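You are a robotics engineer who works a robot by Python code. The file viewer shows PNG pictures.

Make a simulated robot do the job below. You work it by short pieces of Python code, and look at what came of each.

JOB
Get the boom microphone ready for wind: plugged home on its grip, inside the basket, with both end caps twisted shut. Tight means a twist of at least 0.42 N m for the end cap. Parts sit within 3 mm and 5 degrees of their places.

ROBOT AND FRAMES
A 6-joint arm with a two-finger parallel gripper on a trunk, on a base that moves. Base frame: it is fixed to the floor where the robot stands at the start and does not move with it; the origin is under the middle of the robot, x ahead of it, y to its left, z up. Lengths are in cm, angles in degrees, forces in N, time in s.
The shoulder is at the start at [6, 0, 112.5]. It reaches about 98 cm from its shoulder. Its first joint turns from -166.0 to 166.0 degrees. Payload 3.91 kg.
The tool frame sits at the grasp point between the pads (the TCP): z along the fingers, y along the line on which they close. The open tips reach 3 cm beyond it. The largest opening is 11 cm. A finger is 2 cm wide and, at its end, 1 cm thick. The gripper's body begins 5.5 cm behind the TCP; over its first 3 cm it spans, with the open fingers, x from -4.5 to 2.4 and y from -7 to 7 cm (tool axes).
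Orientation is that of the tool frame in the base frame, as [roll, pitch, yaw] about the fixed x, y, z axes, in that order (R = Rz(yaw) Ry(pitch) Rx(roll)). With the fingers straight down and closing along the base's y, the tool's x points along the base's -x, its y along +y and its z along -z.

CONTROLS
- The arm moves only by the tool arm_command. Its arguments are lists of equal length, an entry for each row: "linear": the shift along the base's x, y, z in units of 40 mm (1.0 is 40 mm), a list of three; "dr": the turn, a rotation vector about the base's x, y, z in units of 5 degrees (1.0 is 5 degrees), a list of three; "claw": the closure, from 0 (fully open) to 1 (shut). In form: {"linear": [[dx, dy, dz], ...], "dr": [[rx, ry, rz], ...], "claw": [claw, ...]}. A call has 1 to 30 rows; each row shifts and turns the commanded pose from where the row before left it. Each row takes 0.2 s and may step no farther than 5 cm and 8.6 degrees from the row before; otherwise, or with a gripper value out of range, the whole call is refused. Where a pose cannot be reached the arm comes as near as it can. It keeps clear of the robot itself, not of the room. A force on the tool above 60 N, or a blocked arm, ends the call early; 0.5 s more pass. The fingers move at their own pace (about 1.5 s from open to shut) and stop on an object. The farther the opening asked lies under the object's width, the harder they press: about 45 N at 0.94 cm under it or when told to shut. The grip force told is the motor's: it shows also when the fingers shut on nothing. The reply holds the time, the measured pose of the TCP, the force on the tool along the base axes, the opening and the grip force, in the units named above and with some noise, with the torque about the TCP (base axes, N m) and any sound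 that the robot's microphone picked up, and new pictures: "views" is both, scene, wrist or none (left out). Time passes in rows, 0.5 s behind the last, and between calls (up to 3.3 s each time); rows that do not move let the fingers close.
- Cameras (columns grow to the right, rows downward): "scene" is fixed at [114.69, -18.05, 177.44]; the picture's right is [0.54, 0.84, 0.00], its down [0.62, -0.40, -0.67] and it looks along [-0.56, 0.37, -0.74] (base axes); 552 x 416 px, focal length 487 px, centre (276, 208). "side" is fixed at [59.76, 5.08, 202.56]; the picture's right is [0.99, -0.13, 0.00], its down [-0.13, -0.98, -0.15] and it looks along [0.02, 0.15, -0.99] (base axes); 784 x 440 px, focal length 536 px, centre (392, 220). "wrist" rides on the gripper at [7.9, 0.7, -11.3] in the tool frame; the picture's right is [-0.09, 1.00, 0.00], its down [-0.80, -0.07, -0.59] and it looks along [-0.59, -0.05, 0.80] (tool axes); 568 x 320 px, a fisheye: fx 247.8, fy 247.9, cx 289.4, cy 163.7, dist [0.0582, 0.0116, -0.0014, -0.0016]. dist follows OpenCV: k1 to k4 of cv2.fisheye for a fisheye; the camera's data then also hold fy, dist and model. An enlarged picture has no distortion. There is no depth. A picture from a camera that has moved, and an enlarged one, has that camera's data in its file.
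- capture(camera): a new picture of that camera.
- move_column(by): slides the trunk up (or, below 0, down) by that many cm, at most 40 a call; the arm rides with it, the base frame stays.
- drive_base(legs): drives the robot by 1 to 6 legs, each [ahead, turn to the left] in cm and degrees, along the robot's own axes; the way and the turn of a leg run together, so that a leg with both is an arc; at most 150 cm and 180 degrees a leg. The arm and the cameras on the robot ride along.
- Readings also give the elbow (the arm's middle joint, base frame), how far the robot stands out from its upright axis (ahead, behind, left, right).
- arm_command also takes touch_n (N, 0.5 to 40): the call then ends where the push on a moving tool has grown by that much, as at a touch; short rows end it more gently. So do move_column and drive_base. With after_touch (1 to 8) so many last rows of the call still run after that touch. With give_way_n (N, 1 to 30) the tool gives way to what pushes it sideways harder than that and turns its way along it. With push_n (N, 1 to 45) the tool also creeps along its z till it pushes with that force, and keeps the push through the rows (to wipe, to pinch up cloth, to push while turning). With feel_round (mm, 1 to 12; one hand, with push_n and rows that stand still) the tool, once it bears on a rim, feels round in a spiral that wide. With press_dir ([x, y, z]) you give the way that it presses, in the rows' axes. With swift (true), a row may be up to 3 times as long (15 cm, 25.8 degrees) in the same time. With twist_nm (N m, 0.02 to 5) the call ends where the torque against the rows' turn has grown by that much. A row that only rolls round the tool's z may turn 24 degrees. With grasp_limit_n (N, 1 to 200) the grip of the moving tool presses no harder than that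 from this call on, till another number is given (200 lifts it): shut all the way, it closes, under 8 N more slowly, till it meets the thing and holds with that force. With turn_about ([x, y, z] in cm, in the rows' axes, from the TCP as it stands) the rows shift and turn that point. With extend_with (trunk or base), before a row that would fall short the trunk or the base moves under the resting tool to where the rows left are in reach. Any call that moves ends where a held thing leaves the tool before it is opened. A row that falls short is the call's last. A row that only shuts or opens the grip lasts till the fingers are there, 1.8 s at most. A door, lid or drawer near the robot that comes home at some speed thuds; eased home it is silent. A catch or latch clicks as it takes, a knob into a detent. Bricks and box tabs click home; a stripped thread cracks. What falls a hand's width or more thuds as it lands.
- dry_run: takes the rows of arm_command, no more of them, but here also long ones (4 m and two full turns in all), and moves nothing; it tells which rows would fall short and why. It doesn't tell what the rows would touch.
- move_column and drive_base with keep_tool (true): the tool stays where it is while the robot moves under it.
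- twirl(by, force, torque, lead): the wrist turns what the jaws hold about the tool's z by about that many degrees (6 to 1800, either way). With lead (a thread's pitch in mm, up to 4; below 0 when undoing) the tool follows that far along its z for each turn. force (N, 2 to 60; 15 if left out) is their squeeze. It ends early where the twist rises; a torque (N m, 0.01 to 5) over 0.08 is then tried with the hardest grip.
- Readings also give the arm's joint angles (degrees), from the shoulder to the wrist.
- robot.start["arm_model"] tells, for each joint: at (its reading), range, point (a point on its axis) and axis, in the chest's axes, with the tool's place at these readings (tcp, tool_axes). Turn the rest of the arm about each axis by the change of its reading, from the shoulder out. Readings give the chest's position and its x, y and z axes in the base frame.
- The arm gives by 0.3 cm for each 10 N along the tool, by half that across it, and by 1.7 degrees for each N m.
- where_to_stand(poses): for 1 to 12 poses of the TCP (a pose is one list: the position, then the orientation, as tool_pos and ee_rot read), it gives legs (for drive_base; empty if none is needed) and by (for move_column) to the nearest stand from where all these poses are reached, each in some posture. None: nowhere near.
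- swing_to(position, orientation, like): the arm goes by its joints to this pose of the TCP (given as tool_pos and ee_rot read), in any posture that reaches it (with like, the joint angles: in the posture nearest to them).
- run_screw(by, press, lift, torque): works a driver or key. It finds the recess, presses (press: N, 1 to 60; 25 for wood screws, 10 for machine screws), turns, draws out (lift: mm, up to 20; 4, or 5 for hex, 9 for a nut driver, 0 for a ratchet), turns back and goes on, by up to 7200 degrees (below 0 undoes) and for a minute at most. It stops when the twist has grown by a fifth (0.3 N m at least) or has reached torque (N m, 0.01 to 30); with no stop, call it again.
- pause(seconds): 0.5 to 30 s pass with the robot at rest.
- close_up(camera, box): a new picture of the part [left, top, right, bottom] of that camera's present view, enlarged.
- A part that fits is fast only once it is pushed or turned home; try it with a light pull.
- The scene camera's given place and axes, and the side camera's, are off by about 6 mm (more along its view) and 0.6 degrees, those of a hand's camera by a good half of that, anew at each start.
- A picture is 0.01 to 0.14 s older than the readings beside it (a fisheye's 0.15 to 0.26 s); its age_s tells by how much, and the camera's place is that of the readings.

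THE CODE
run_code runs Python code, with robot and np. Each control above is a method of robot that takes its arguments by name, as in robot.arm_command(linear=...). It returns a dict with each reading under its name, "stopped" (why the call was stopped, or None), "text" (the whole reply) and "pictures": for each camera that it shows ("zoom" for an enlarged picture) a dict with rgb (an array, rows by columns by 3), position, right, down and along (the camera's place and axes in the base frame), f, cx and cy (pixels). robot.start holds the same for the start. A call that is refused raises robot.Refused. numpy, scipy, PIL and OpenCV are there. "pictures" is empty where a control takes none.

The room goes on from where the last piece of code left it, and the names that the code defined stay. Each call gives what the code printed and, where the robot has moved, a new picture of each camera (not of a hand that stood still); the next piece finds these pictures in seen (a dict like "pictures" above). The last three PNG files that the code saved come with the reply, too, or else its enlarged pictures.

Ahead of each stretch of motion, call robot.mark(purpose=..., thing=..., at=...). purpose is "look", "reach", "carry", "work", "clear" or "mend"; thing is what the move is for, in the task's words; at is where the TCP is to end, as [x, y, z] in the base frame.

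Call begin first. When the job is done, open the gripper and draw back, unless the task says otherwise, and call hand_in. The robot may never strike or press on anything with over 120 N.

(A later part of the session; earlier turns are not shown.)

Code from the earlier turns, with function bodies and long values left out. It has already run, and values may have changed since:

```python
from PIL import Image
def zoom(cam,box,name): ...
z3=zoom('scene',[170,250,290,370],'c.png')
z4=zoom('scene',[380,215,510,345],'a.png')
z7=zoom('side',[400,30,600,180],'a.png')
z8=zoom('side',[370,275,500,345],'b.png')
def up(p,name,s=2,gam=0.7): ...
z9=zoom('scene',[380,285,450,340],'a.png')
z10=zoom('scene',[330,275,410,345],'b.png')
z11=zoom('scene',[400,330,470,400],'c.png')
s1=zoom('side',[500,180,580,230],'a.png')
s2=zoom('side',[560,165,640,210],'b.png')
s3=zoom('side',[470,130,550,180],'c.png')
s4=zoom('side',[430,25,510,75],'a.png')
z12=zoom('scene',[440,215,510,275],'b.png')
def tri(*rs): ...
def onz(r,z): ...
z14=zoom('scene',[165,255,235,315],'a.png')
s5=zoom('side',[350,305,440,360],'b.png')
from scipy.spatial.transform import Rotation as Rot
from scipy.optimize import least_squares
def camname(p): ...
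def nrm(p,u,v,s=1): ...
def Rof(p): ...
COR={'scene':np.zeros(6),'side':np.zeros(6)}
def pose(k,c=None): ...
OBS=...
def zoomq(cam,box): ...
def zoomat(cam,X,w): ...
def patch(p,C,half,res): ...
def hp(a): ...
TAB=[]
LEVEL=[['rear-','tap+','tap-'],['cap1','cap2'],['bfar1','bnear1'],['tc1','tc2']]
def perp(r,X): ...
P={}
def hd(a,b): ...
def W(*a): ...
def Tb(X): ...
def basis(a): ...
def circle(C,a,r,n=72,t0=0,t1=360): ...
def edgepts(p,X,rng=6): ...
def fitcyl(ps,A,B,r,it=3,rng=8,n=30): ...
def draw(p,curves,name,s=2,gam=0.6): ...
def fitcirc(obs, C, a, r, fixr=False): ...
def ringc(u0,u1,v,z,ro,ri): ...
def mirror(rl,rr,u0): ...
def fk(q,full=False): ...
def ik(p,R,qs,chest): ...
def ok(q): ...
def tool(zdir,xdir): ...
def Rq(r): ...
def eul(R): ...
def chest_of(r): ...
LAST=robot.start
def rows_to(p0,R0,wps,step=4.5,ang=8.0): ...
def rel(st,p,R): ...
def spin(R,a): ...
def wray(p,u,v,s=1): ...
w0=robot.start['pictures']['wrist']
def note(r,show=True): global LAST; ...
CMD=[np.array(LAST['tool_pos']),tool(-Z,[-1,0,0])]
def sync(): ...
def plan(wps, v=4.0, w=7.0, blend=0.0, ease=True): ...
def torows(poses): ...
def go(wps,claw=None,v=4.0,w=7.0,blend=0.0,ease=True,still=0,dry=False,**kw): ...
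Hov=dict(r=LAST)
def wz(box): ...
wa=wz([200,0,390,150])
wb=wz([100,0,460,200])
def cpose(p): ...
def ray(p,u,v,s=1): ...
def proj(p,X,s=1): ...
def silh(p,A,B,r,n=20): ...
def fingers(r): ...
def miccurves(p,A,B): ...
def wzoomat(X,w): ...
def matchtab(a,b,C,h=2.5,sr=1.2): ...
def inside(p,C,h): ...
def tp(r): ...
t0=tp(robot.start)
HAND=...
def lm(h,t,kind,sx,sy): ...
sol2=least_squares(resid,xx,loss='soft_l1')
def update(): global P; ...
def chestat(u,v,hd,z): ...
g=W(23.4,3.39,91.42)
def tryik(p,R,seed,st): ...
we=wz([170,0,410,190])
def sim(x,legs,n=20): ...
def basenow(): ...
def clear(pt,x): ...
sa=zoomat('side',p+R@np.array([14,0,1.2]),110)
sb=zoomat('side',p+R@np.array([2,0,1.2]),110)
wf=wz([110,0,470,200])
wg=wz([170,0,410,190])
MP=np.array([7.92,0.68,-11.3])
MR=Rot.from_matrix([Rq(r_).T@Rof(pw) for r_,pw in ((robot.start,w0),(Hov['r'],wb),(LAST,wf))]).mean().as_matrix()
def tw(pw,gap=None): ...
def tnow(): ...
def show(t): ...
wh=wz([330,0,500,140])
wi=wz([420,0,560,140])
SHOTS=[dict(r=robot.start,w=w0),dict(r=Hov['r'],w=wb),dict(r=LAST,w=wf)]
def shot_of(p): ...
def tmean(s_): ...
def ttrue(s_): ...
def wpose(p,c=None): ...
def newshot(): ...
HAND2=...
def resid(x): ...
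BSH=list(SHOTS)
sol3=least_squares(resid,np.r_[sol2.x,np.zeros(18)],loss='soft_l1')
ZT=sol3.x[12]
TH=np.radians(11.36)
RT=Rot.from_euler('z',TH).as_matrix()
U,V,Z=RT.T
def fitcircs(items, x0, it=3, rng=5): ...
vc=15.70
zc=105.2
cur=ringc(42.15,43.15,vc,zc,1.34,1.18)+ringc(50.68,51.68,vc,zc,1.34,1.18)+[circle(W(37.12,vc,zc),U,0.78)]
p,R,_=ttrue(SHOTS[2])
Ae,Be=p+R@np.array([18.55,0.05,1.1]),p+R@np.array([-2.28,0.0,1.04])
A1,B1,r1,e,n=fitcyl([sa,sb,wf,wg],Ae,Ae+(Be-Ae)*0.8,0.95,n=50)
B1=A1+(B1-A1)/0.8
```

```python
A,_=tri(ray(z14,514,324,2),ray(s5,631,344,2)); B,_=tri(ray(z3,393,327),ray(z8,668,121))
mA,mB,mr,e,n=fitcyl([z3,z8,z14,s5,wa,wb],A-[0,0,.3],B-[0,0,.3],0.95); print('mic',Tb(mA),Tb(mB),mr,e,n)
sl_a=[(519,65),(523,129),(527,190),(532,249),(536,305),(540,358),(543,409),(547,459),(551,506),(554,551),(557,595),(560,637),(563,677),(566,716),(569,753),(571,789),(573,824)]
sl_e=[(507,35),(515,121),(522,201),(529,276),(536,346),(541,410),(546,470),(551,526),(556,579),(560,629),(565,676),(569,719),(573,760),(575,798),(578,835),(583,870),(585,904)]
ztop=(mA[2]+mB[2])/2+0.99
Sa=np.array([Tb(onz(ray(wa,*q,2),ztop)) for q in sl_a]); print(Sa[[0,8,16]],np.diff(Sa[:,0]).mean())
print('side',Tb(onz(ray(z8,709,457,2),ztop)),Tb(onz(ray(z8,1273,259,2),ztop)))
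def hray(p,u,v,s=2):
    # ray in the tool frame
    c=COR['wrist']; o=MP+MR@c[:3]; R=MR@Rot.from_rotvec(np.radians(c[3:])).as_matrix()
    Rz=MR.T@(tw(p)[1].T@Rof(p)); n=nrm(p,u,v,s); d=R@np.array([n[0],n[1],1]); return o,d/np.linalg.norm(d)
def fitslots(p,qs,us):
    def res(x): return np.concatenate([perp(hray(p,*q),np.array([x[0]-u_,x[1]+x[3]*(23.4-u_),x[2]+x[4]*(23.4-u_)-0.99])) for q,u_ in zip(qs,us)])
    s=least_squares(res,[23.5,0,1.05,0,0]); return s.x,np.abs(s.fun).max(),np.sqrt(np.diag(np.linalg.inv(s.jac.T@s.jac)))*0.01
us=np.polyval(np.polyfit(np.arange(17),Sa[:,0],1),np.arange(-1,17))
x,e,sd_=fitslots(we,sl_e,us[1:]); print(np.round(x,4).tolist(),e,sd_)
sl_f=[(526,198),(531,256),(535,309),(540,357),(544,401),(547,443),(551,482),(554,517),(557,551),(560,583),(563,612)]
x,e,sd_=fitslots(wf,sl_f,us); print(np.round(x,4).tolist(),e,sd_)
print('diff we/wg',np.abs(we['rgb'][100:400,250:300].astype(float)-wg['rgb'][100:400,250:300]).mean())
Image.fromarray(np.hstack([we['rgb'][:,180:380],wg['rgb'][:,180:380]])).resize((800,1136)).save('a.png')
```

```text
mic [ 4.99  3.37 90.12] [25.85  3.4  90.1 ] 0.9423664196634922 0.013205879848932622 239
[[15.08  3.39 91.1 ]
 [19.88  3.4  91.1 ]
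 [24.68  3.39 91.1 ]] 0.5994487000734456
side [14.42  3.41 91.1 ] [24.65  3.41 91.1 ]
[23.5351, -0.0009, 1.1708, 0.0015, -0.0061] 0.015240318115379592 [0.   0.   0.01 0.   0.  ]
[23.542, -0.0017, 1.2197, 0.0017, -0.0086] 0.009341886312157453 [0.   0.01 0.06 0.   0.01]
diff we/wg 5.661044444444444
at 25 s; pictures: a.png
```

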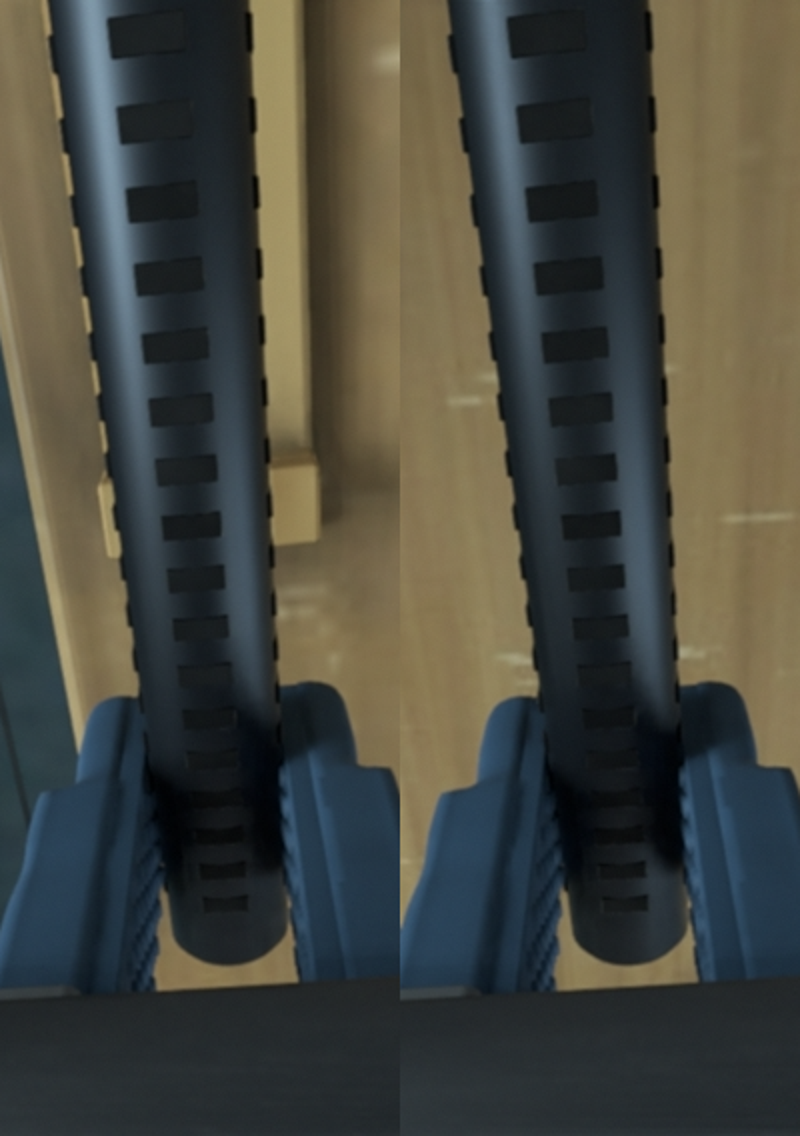

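```python
vc=15.71;zc=105.24
Rm=tool(-Z,-U)
CMD[0],CMD[1]=ttrue(SHOTS[2])[:2]
robot.mark(purpose='carry',thing='boom microphone',at=W(55.65,vc,zc+1.1).tolist())
r=go([(W(76.5,vc,zc+1.6),Rm),(W(72.6,vc,zc+1.1),Rm)],v=2.2,blend=1.0,still=2)
t=tnow(); show(t)
sa=zoomat('side',W(53,vc,zc),90)
s_=newshot(); p,R,_=ttrue(s_)
Ae,Be=p+R@np.array([18.55,0.02,1.1]),p+R@np.array([-2.3,0.0,1.1]); print(Tb(Ae),Tb(Be))
draw(sa,miccurves(sa,W(Tb(Ae)[0],vc,zc),W(Tb(Be)[0],vc,zc))+ringc(50.68,51.68,vc,zc,1.34,1.18),'a.png')
```

```text
t 27.2 stop None | T [ 72.6   15.69 106.23] x [-1.0, 0.005, 0.0] z [-0.0, -0.003, -1.0] 
  F [-0.25  0.77 -1.1 ] M [-0.02 -0.1  -0.01] gap 1.78 grip 44.5 q [34.2, 22.4, 0.0, 120.1, -0.1, 37.7, 58.9] chest z 118.35
  > mean force: [0.09, -0.1, -1.95]
  > joints allow a turn about the tool's z of: [110.0, -230.0]
  cam-derived T [ 72.58  15.87 106.31] x [-1.0, 0.0019, -0.0024] z [0.0024, -0.0015, -1.0]
[ 54.04  15.86 105.15] [ 74.89  15.77 105.17]
at 27 s; pictures: scene, wrist, side, a.png
```

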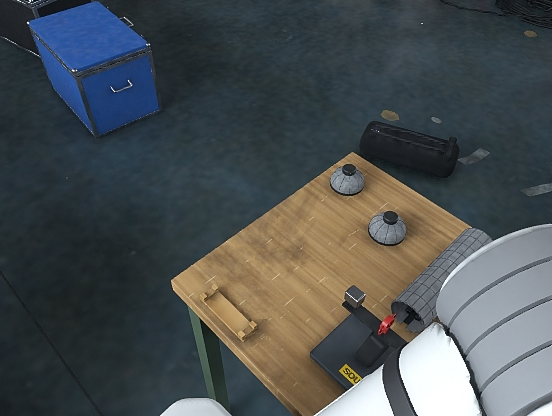

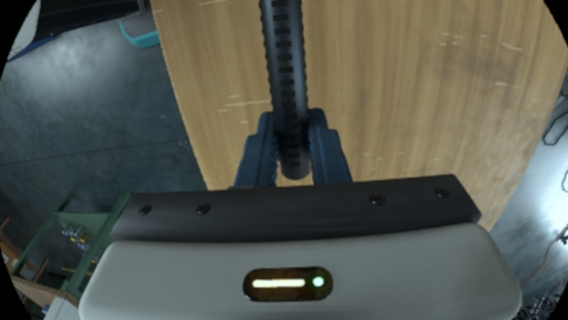

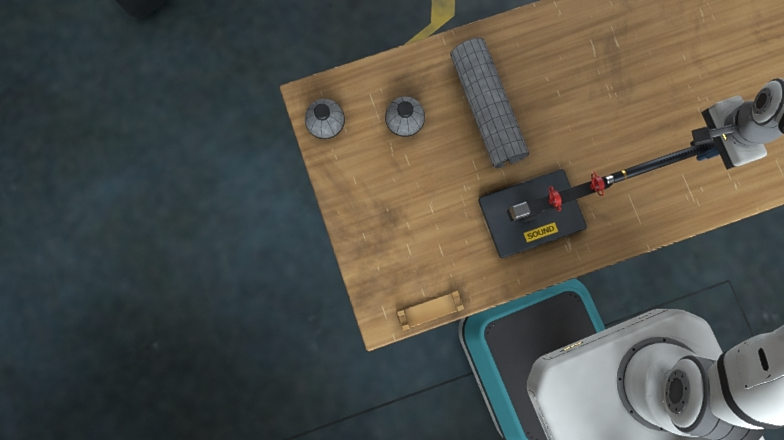

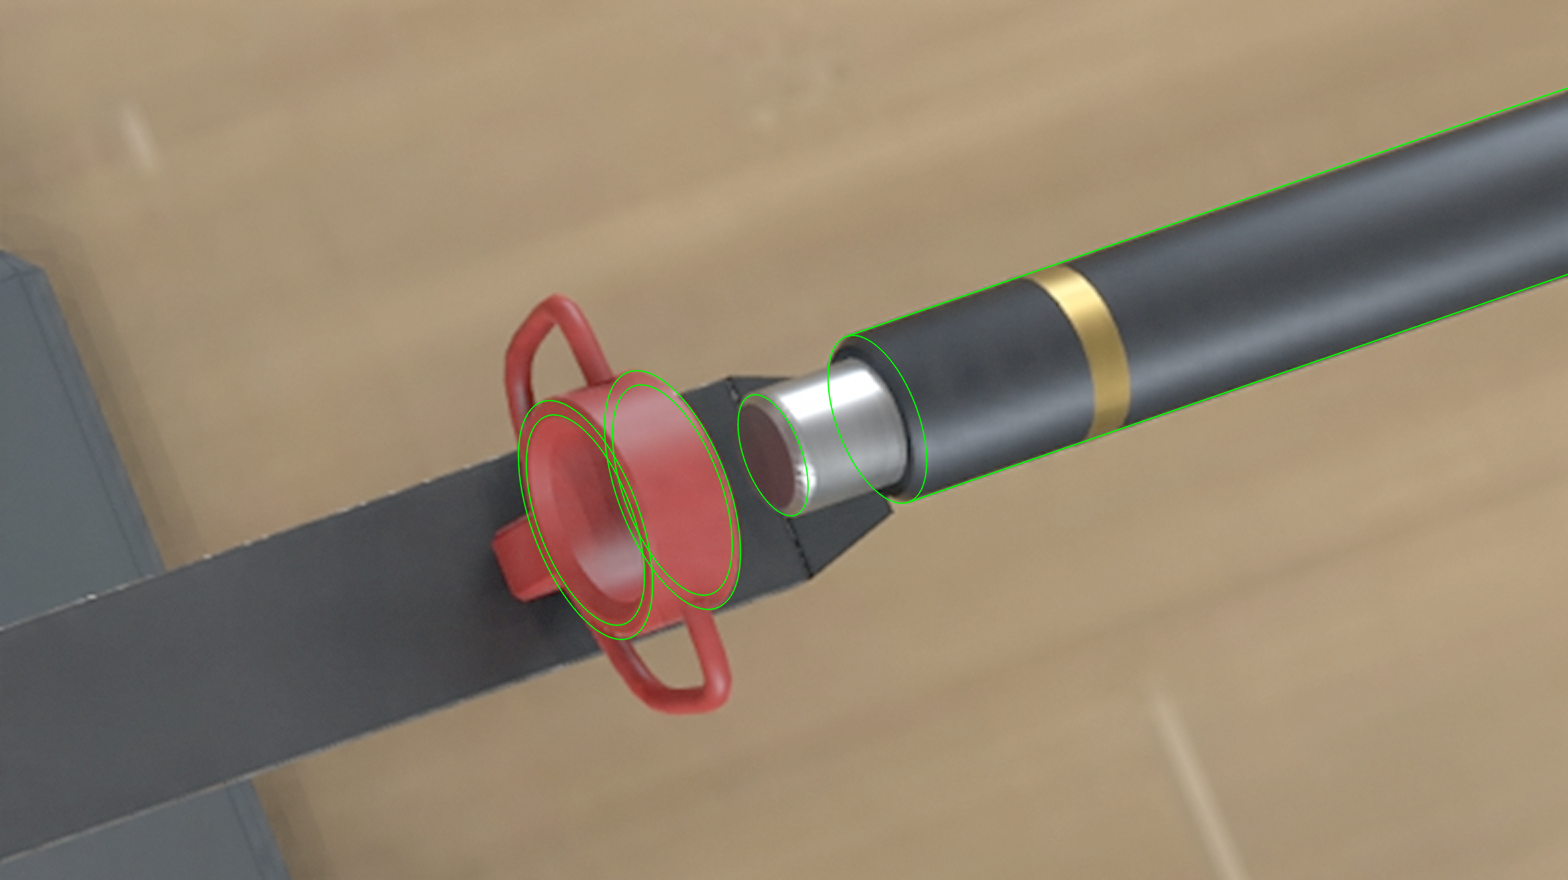

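```python
robot.mark(purpose='work',thing='boom microphone through the rings into the socket',at=W(55.65,vc,zc+1.1).tolist())
r=go([(W(64.0,vc,zc+1.13),Rm)],v=0.5,ease=False,still=2,touch_n=8)
show(tnow())
sa=zoomat('side',W(46,vc,zc),90); u_=Tb(LAST['tool_pos'])[0]
draw(sa,miccurves(sa,W(u_-18.55,vc,zc),W(u_+2.3,vc,zc)),'a.png')
```

```text
t 31.4 stop None | T [ 63.88  15.76 106.42] x [-1.0, -0.001, 0.003] z [-0.003, -0.005, -1.0] 
  F [ 0.18 -1.16 -1.3 ] M [ 0.01 -0.07  0.06] gap 1.78 grip 45.1 q [23.7, 18.3, 0.0, 126.6, 0.0, 35.3, 69.2] chest z 118.35
  > mean force: [0.14, -0.14, -1.34]
  > joints allow a turn about the tool's z of: [100.0, -240.0]
  cam-derived T [ 63.9   15.73 106.43] x [-1.0, 0.0003, 0.002] z [-0.002, -0.0004, -1.0]
at 31 s; pictures: scene, wrist, side, a.png
```

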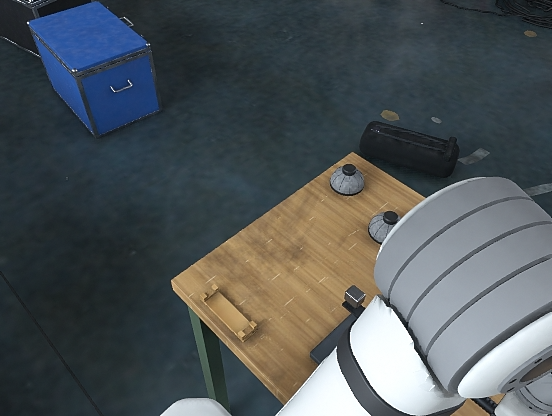

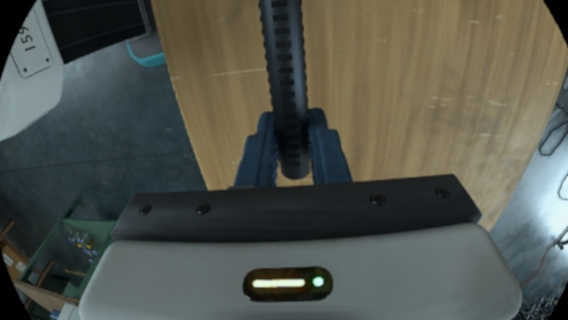

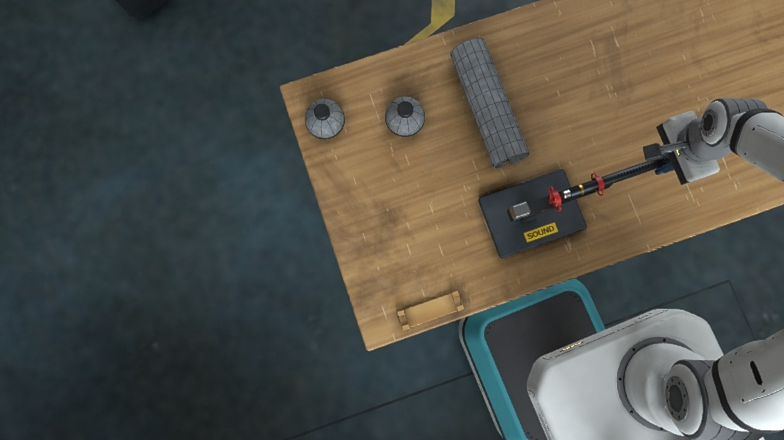

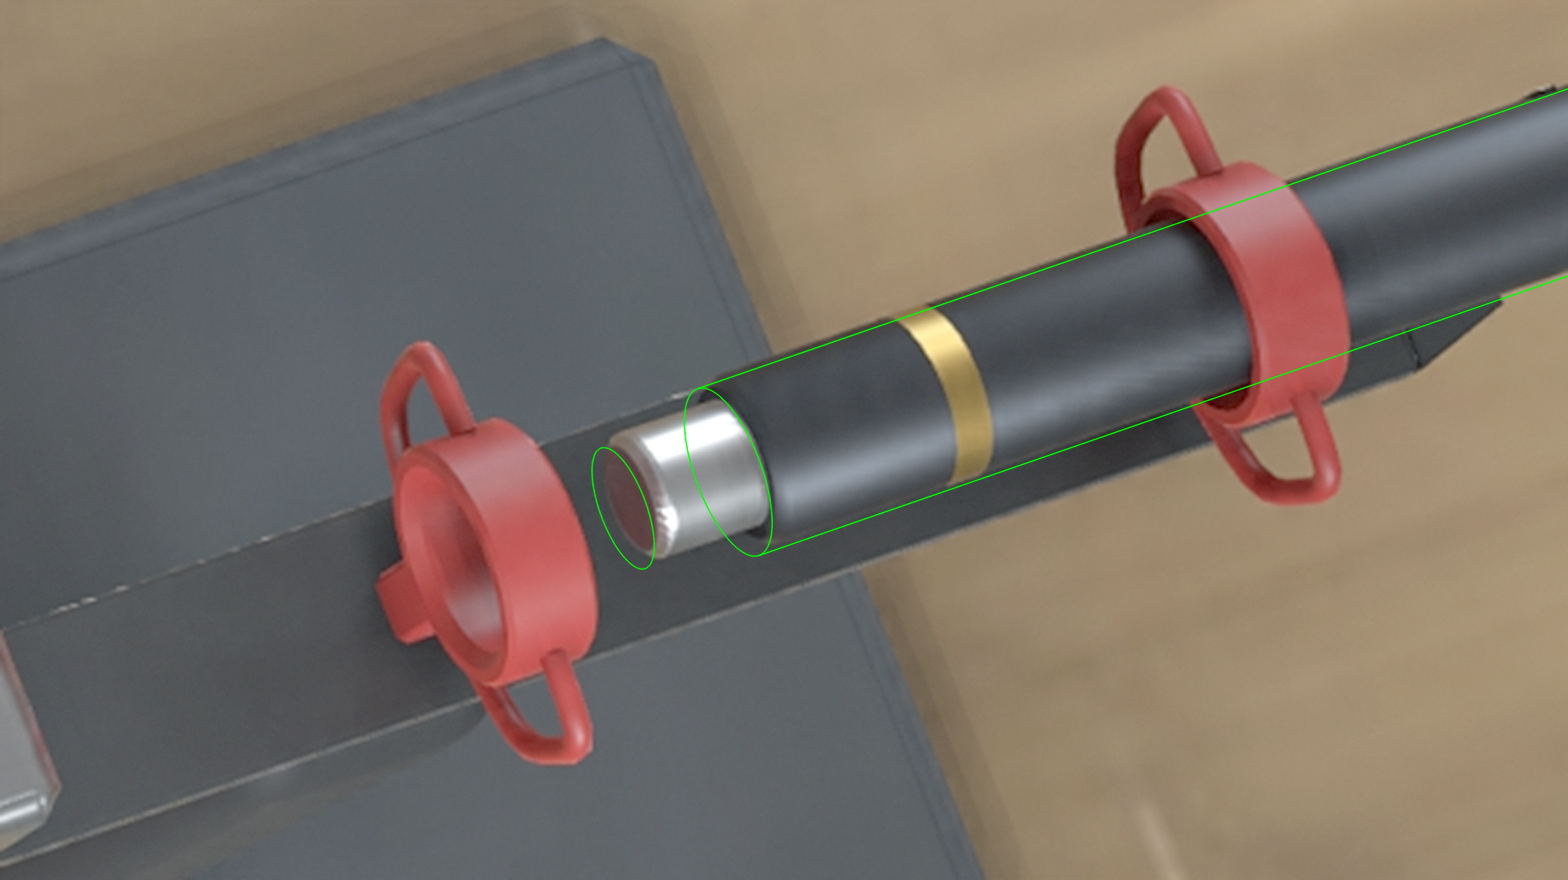

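```python
r=go([(W(55.3,vc-0.02,zc+1.16),Rm)],v=0.45,ease=False,still=2,touch_n=8)
show(tnow())
sa=zoomat('side',W(41,vc,zc),90); up(sa,'a.png')
```

```text
t 33.6 stop stopped in row 8: the force on the tool changed by as much as was asked; the commanded pose now lies on the row's line, as far along as the tool got | T [ 61.37  15.81 106.46] x [-1.0, 0.003, 0.002] z [-0.002, 0.0, -1.0] 
  F [0.53 1.63 0.8 ] M [ 0.01 -0.11 -0.03] gap 1.78 grip 45.3 q [20.2, 17.3, 0.0, 128.3, 0.1, 34.5, 72.8] chest z 118.35
  > joints allow a turn about the tool's z of: [100.0, -240.0]
  > stopped in row 8: the force on the tool changed by as much as was asked; the commanded pose now lies on the row's line, as far along as the tool got
  cam-derived T [ 61.38  15.65 106.35] x [-1.0, 0.0045, 0.0013] z [-0.0013, 0.0016, -1.0]
at 34 s; pictures: scene, wrist, side, a.png
```

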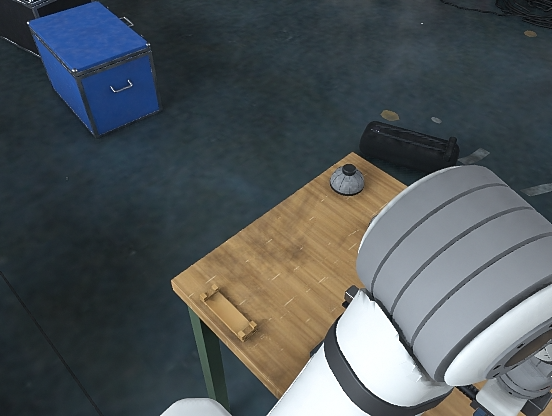

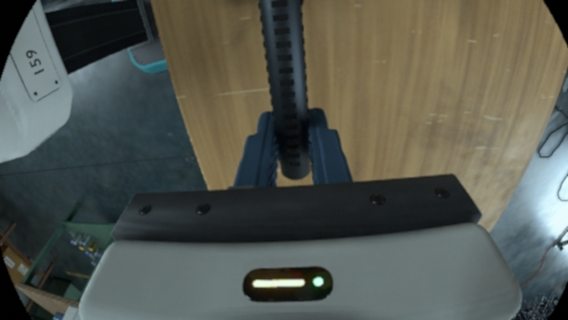

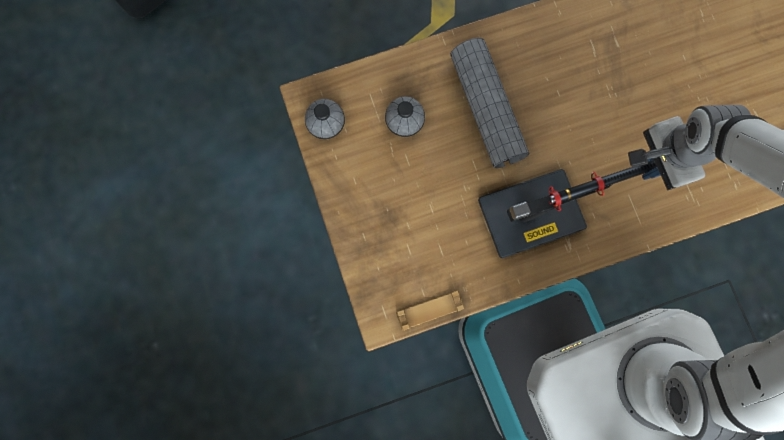

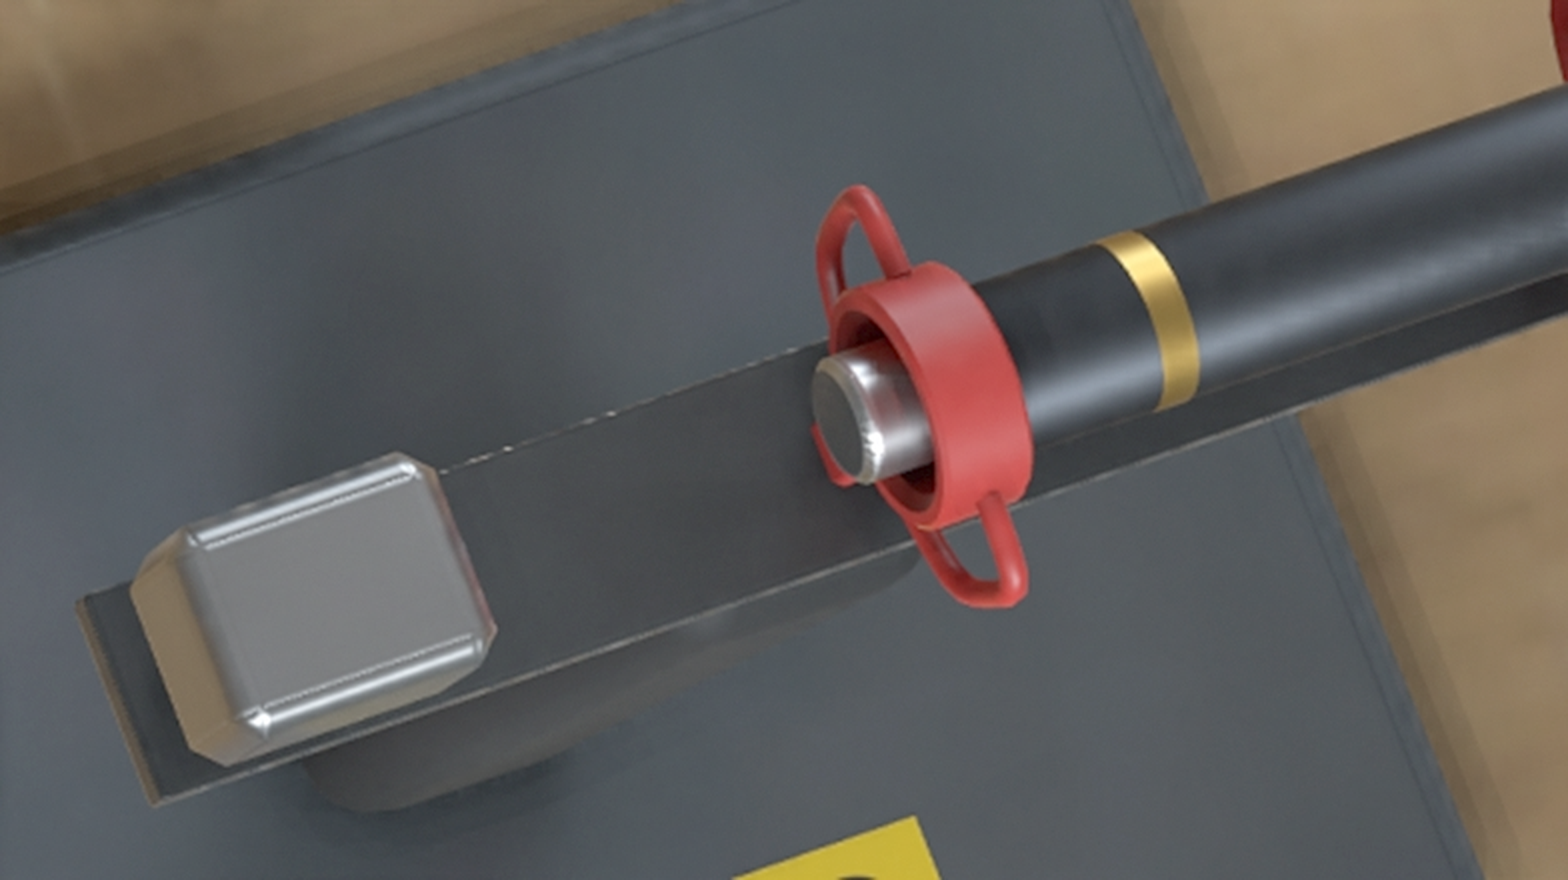

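```python
r=note(robot.pause(seconds=0.8)); print(r['text']); show(tnow())
wg2=wz([170,0,410,190]); wt=wz([110,0,470,200])
Image.fromarray(np.hstack([we['rgb'][:,180:380],wg2['rgb'][:,180:380]])).resize((800,1136)).save('a.png')
p,R,_=tnow()
draw(wt,ringc(50.68,51.68,vc,zc,1.34,1.18),'b.png')
```

```text
t 34.4 stop None | T [ 61.38  15.79 106.47] x [-1.0, 0.003, 0.0] z [0.0, 0.002, -1.0] 
  F [0.51 4.59 1.1 ] M [ 0.01 -0.05 -0.02] gap 1.78 grip 45.1 q [20.2, 17.2, 0.0, 128.4, 0.1, 34.3, 72.9] chest z 118.35
  > mean force: [-0.76, 2.72, 0.81]
t: 34.4
tool_pos: [110.25, 23.29, 106.47]
ee_rot: [179.9, 0.0, -168.8]
wrist_force: [-0.4, 4.6, 1.1]
mean force: [-0.76, 2.72, 0.81]
moment: [0.02, -0.05, -0.02]
finger_gap: 1.78
gripper_force: 45.1
joint angles: [20.2, 17.2, 0.0, 128.4, 0.1, 34.3, 72.9]
elbow: [107.81, -0.82, 155.37]
trunk travel left (down, up): [-60.8, 0.2]
robot x, y, heading: [107.72, -21.84, 104.0]
stands out: [48.8, 26.0, 26.3, 26.3]
chest position: [107.61, -21.77, 118.35]
chest axes: [[-0.2458, 0.9693, -0.0004], [-0.9693, -0.2458, 0.0], [-0.0001, 0.0004, 1.0]]
  cam-derived T [ 61.37  15.62 106.37] x [-1.0, 0.0058, 0.0003] z [-0.0003, 0.0034, -1.0]
at 34 s; pictures: scene, wrist, side, a.png, b.png
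```

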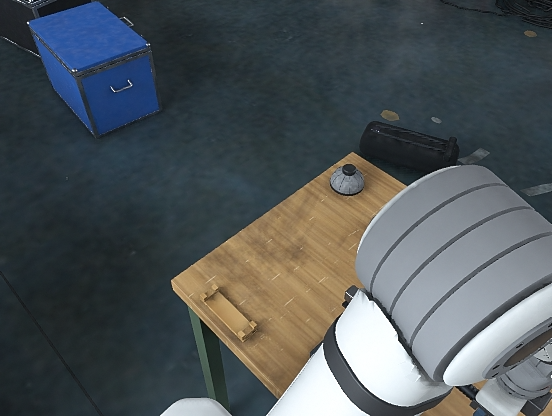

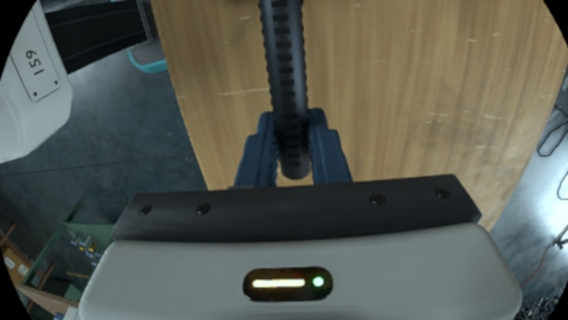

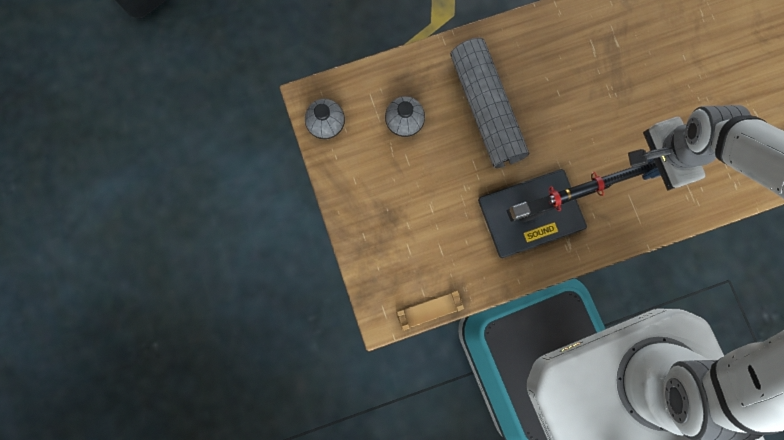

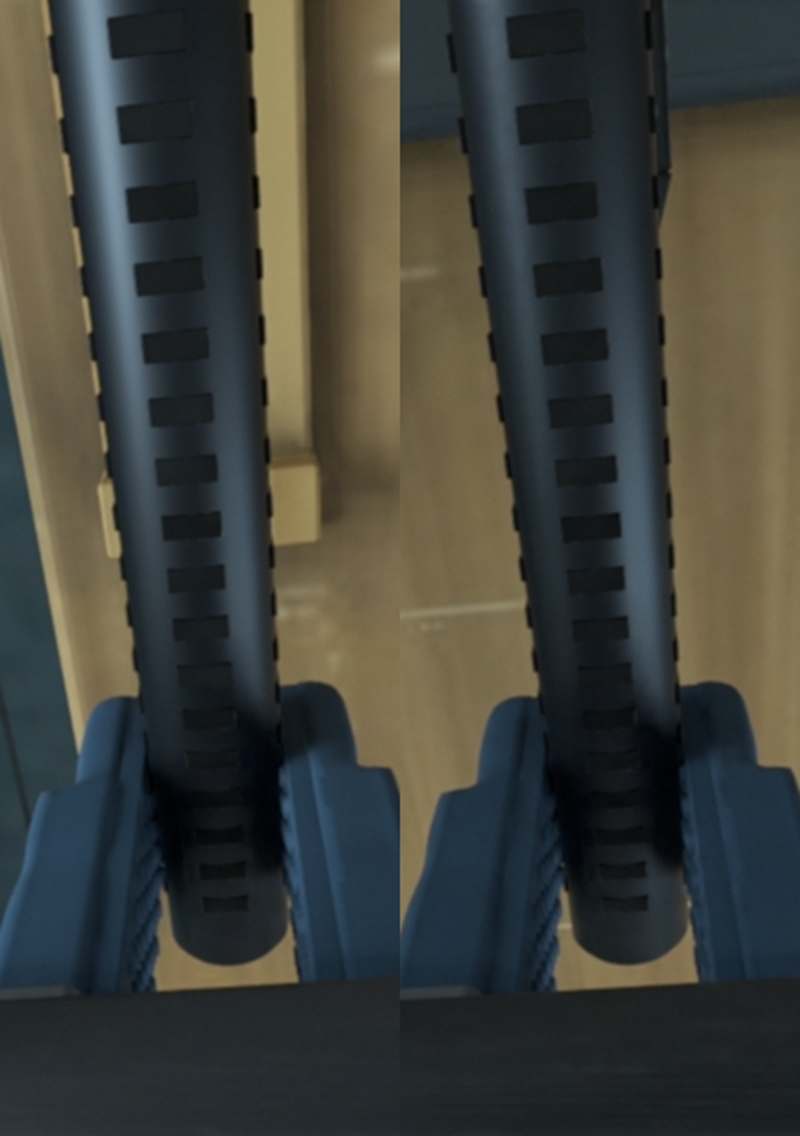

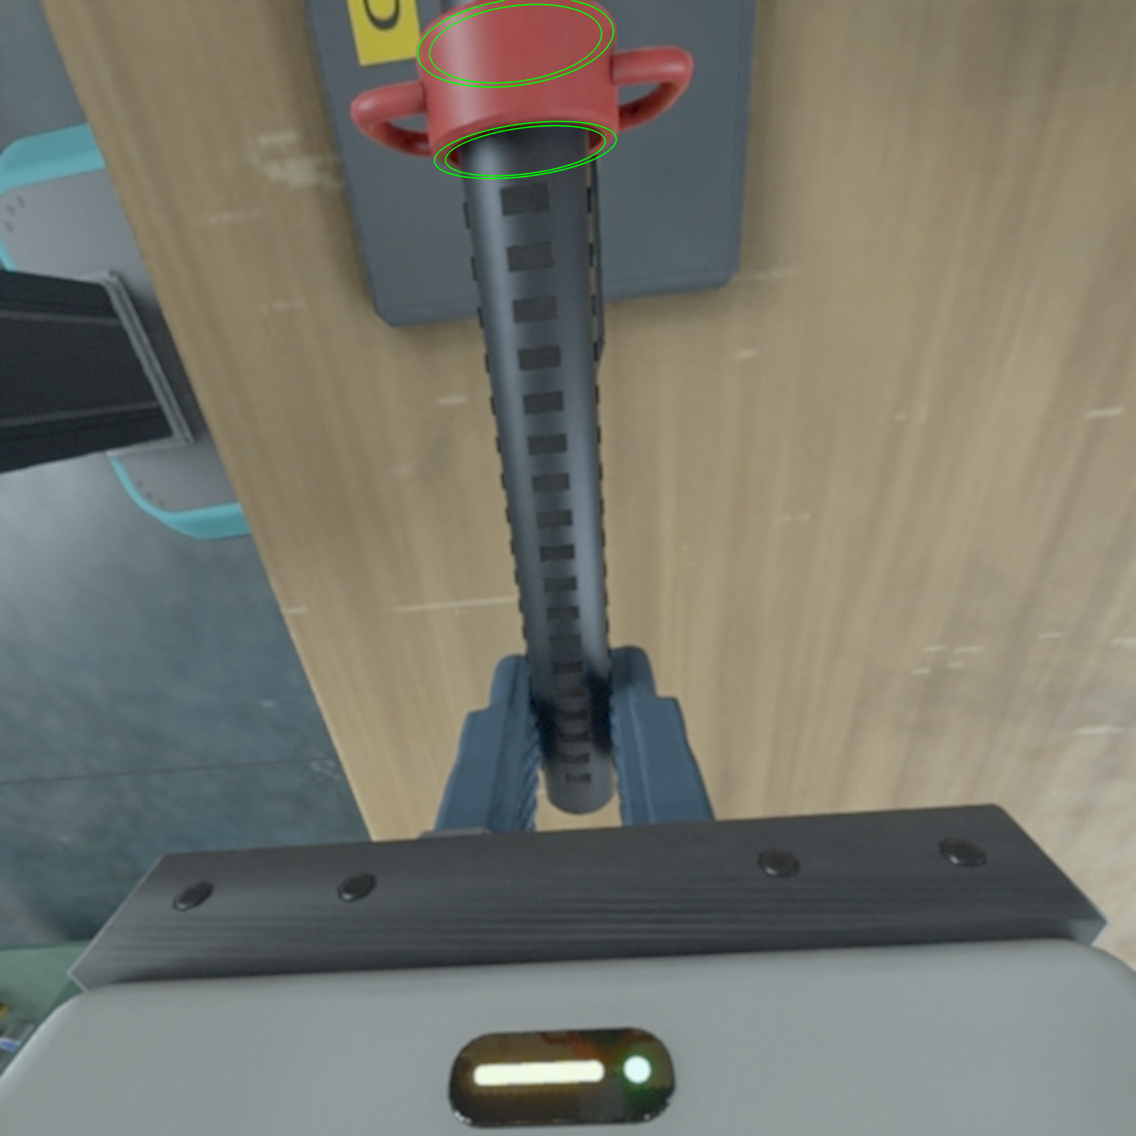

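```python
def meanF(r): 
    f=r.get('mean force'); return None if f is None else np.array(f)@RT
CMD[0]=W(61.38,15.70,106.38); CMD[1]=Rm
r=go([(W(61.1,15.77,106.48),Rm),(W(57.4,15.77,106.48),Rm)],v=0.4,ease=False,still=3,touch_n=12)
print(meanF(r)); show(tnow())
sa=zoomat('side',W(40,vc,zc),90); up(sa,'a.png')
```

```text
t 37.3 stop None | T [ 57.32  15.88 106.5 ] x [-1.0, 0.001, 0.0] z [-0.0, -0.002, -1.0] 
  F [ 0.69 -0.14  0.9 ] M [ 0.04 -0.06  0.02] gap 1.78 grip 45.2 q [14.6, 16.3, 0.0, 129.8, 0.0, 33.9, 78.5] chest z 118.35
  > mean force: [0.76, 0.13, 0.57]
  > joints allow a turn about the tool's z of: [90.0, -250.0]
[ 0.77 -0.02  0.57]
  cam-derived T [ 57.37  15.8  106.29] x [-1.0, 0.0019, 0.0009] z [-0.0009, -0.0006, -1.0]
at 37 s; pictures: scene, wrist, side, a.png
```

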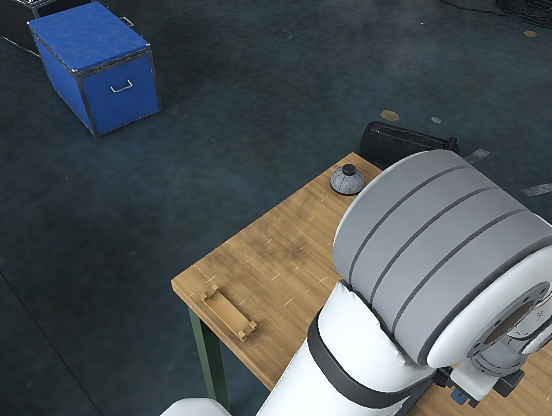

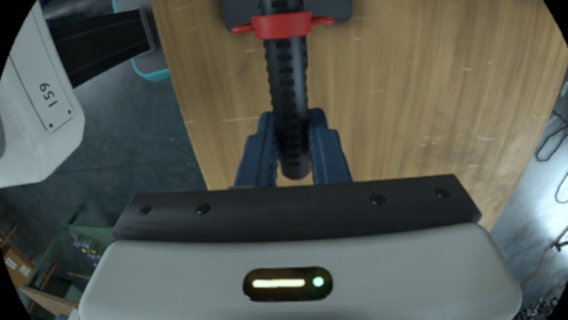

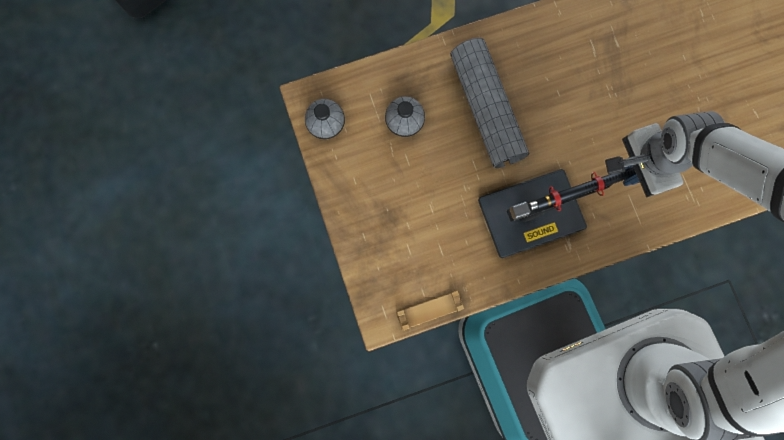

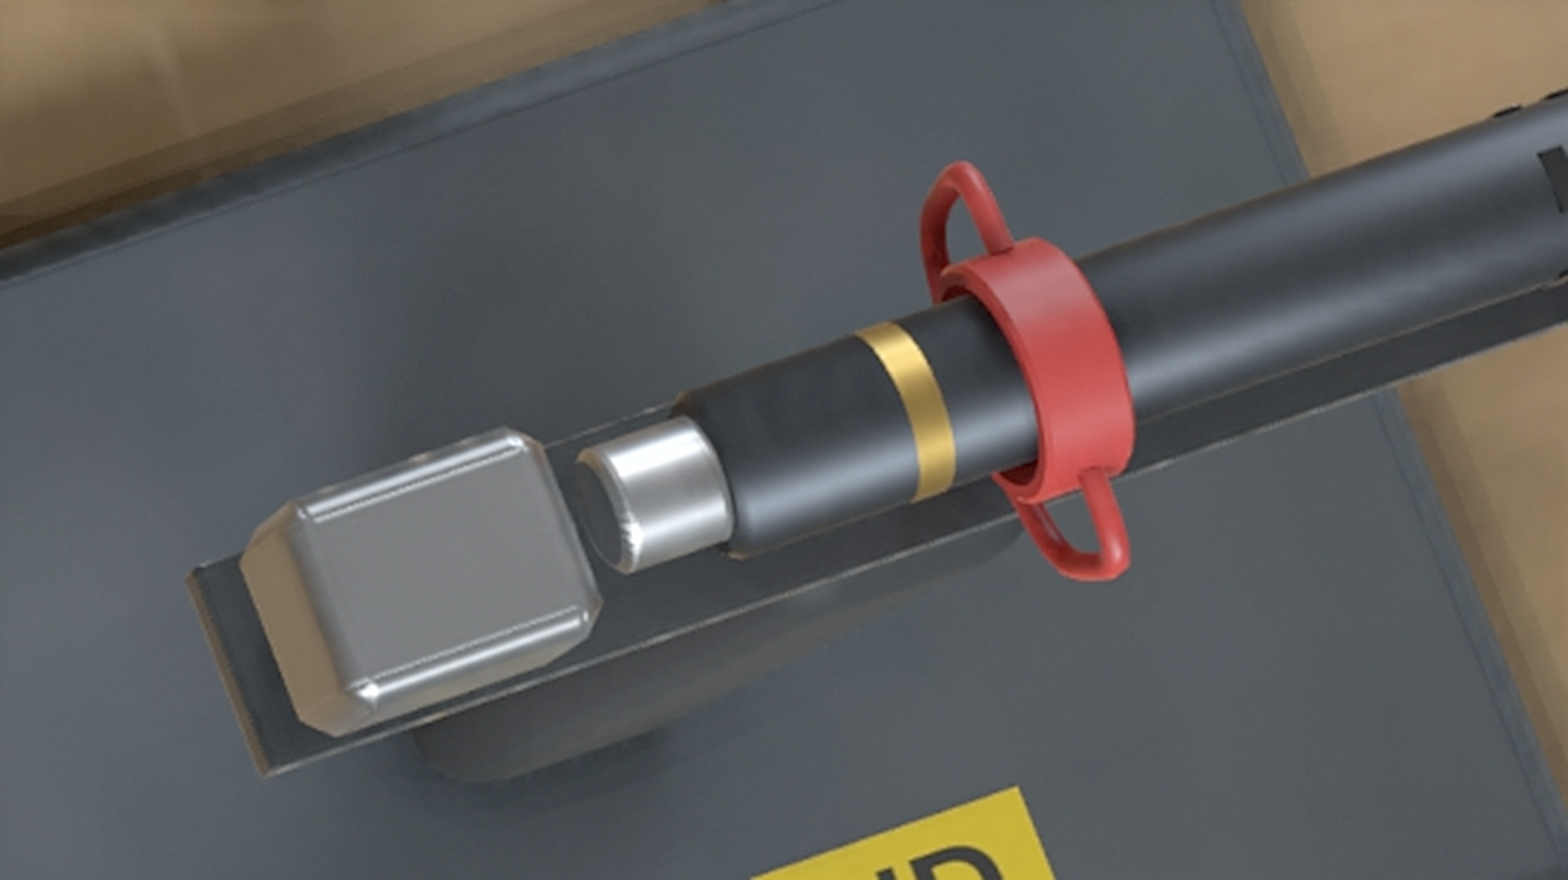

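```python
r=go([(W(55.0,15.77,106.53),Rm)],v=0.18,ease=False,still=2,touch_n=25)
print(meanF(r)); show(tnow())
sa=zoomat('side',W(40,vc,zc),90); up(sa,'a.png')
```

```text
t 40.7 stop None | T [ 55.42  15.96 106.47] x [-1.0, -0.002, 0.003] z [-0.003, -0.0, -1.0] 
  F [11.61 -0.09  3.1 ] M [ 0.01 -0.02  0.15] gap 1.78 grip 45.3 q [11.3, 15.9, 0.0, 130.3, 0.0, 33.7, 81.5] chest z 118.31
  > mean force: [11.58, 0.88, 2.42]
  > joints allow a turn about the tool's z of: [90.0, -250.0]
  > heard: snap
[11.53 -1.42  2.42]
  cam-derived T [ 55.26  15.86 106.5 ] x [-1.0, -0.0007, 0.0012] z [-0.0012, 0.0033, -1.0]
at 41 s; pictures: scene, wrist, side, a.png
```

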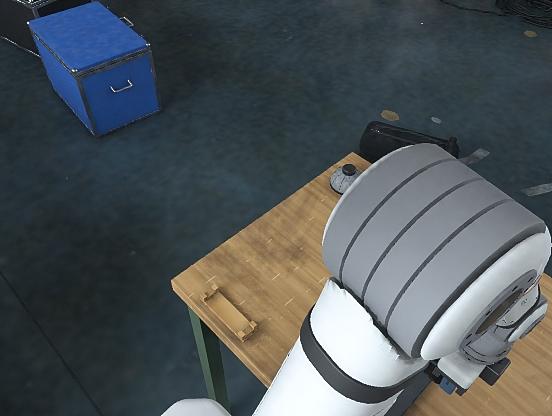

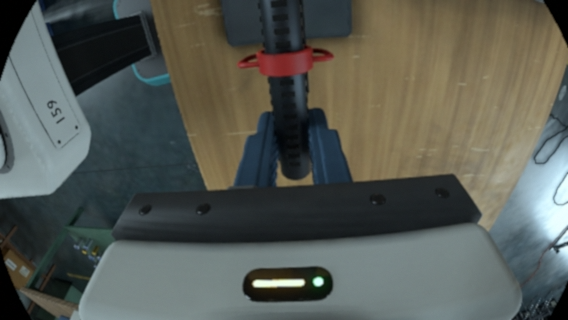

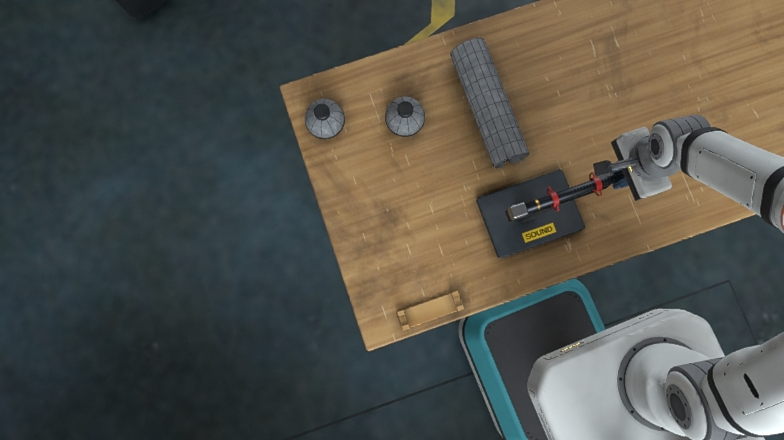

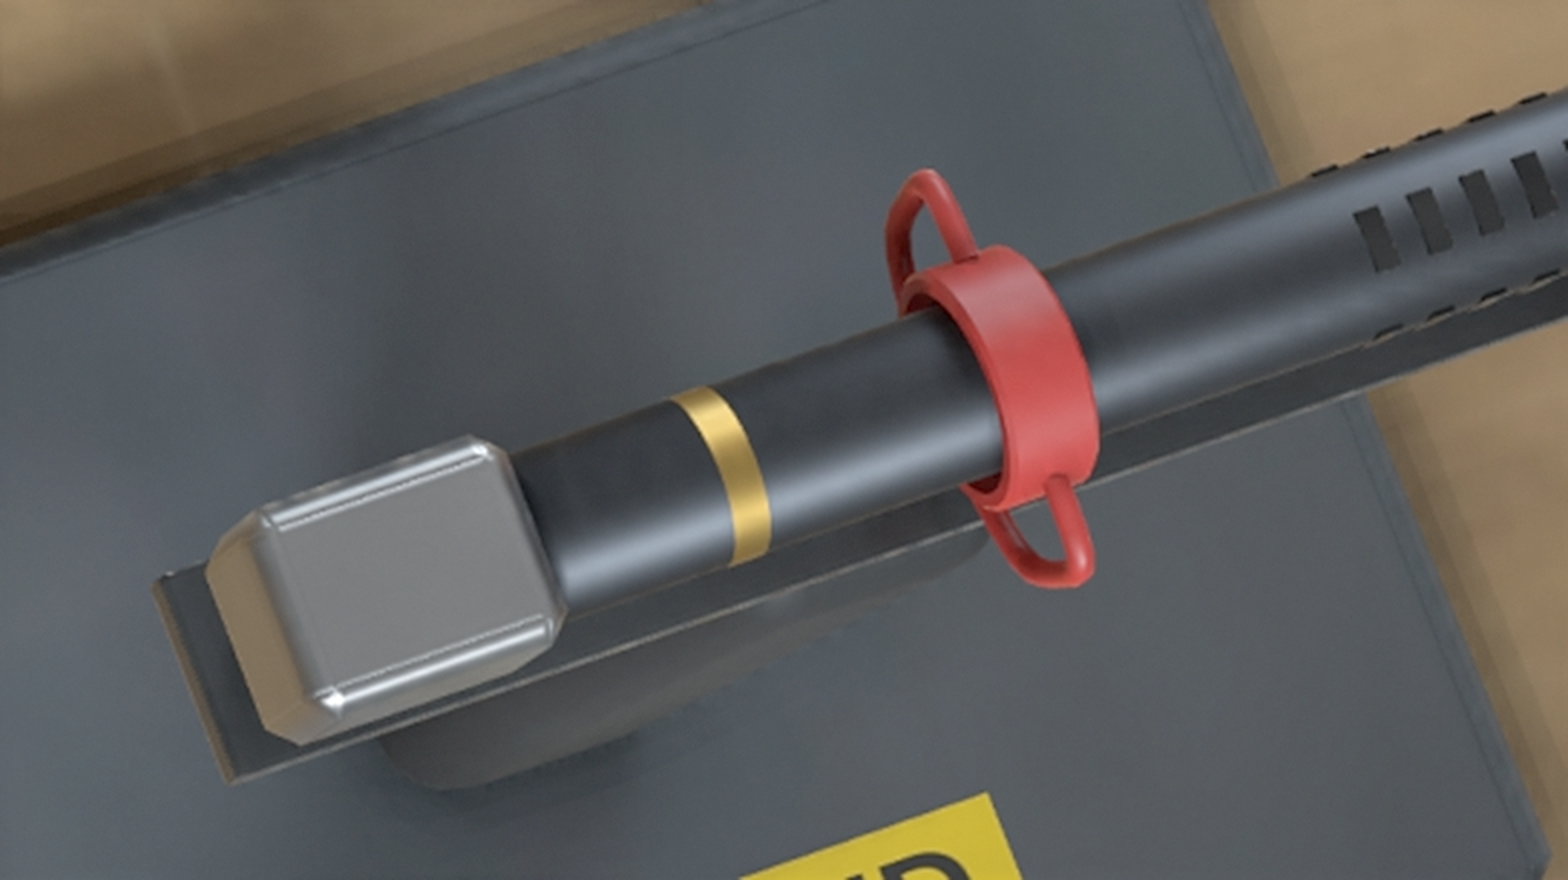

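```python
r=go([(W(55.55,15.74,106.56),Rm)],v=0.2,ease=False,still=2)
print(meanF(r))
bA,bB,br,e,n=fitcyl([z4,z7,z9,s3,s4,z12],P['bnear1']-[0,0,3.8],P['bfar1']-[0,0,3.8],3.9); print('basket',Tb(bA),Tb(bB),br,e,n)
for k in ('slotL','slotR','bnear1','bfar1'): print(k,Tb(P[k]))
uB=41.68; zB=ZT+3.9
cur=[circle(W(uB,27.42,zB),V,3.95),circle(W(uB-0.03,54.35,zB),V,3.95),*silh(z7,W(uB,27.42,zB),W(uB-0.03,54.35,zB),3.93)]
draw(s3,cur,'a.png');draw(s4,cur,'b.png');draw(z4,cur[:2],'c.png')
```

```text
t 41.8 stop None | T [ 55.41  15.95 106.47] x [-1.0, -0.002, 0.003] z [-0.003, -0.0, -1.0] 
  F [-3.47 -0.53  0.5 ] M [ 0.03 -0.03  0.14] gap 1.78 grip 45.3 q [11.6, 15.9, 0.0, 130.3, 0.2, 33.8, 81.1] chest z 118.36
  > mean force: [-3.67, -1.41, 0.74]
  > joints allow a turn about the tool's z of: [90.0, -250.0]
[-3.88 -0.66  0.74]
basket [41.67 27.56 91.77] [41.54 54.34 91.93] 3.89748639506448 0.03261469015724083 177
slotL [41.   27.39 88.  ]
slotR [42.28 27.41 87.89]
bnear1 [41.63 27.56 95.55]
bfar1 [41.58 54.34 95.75]
at 42 s; pictures: scene, wrist, side, a.png, b.png, c.png
```

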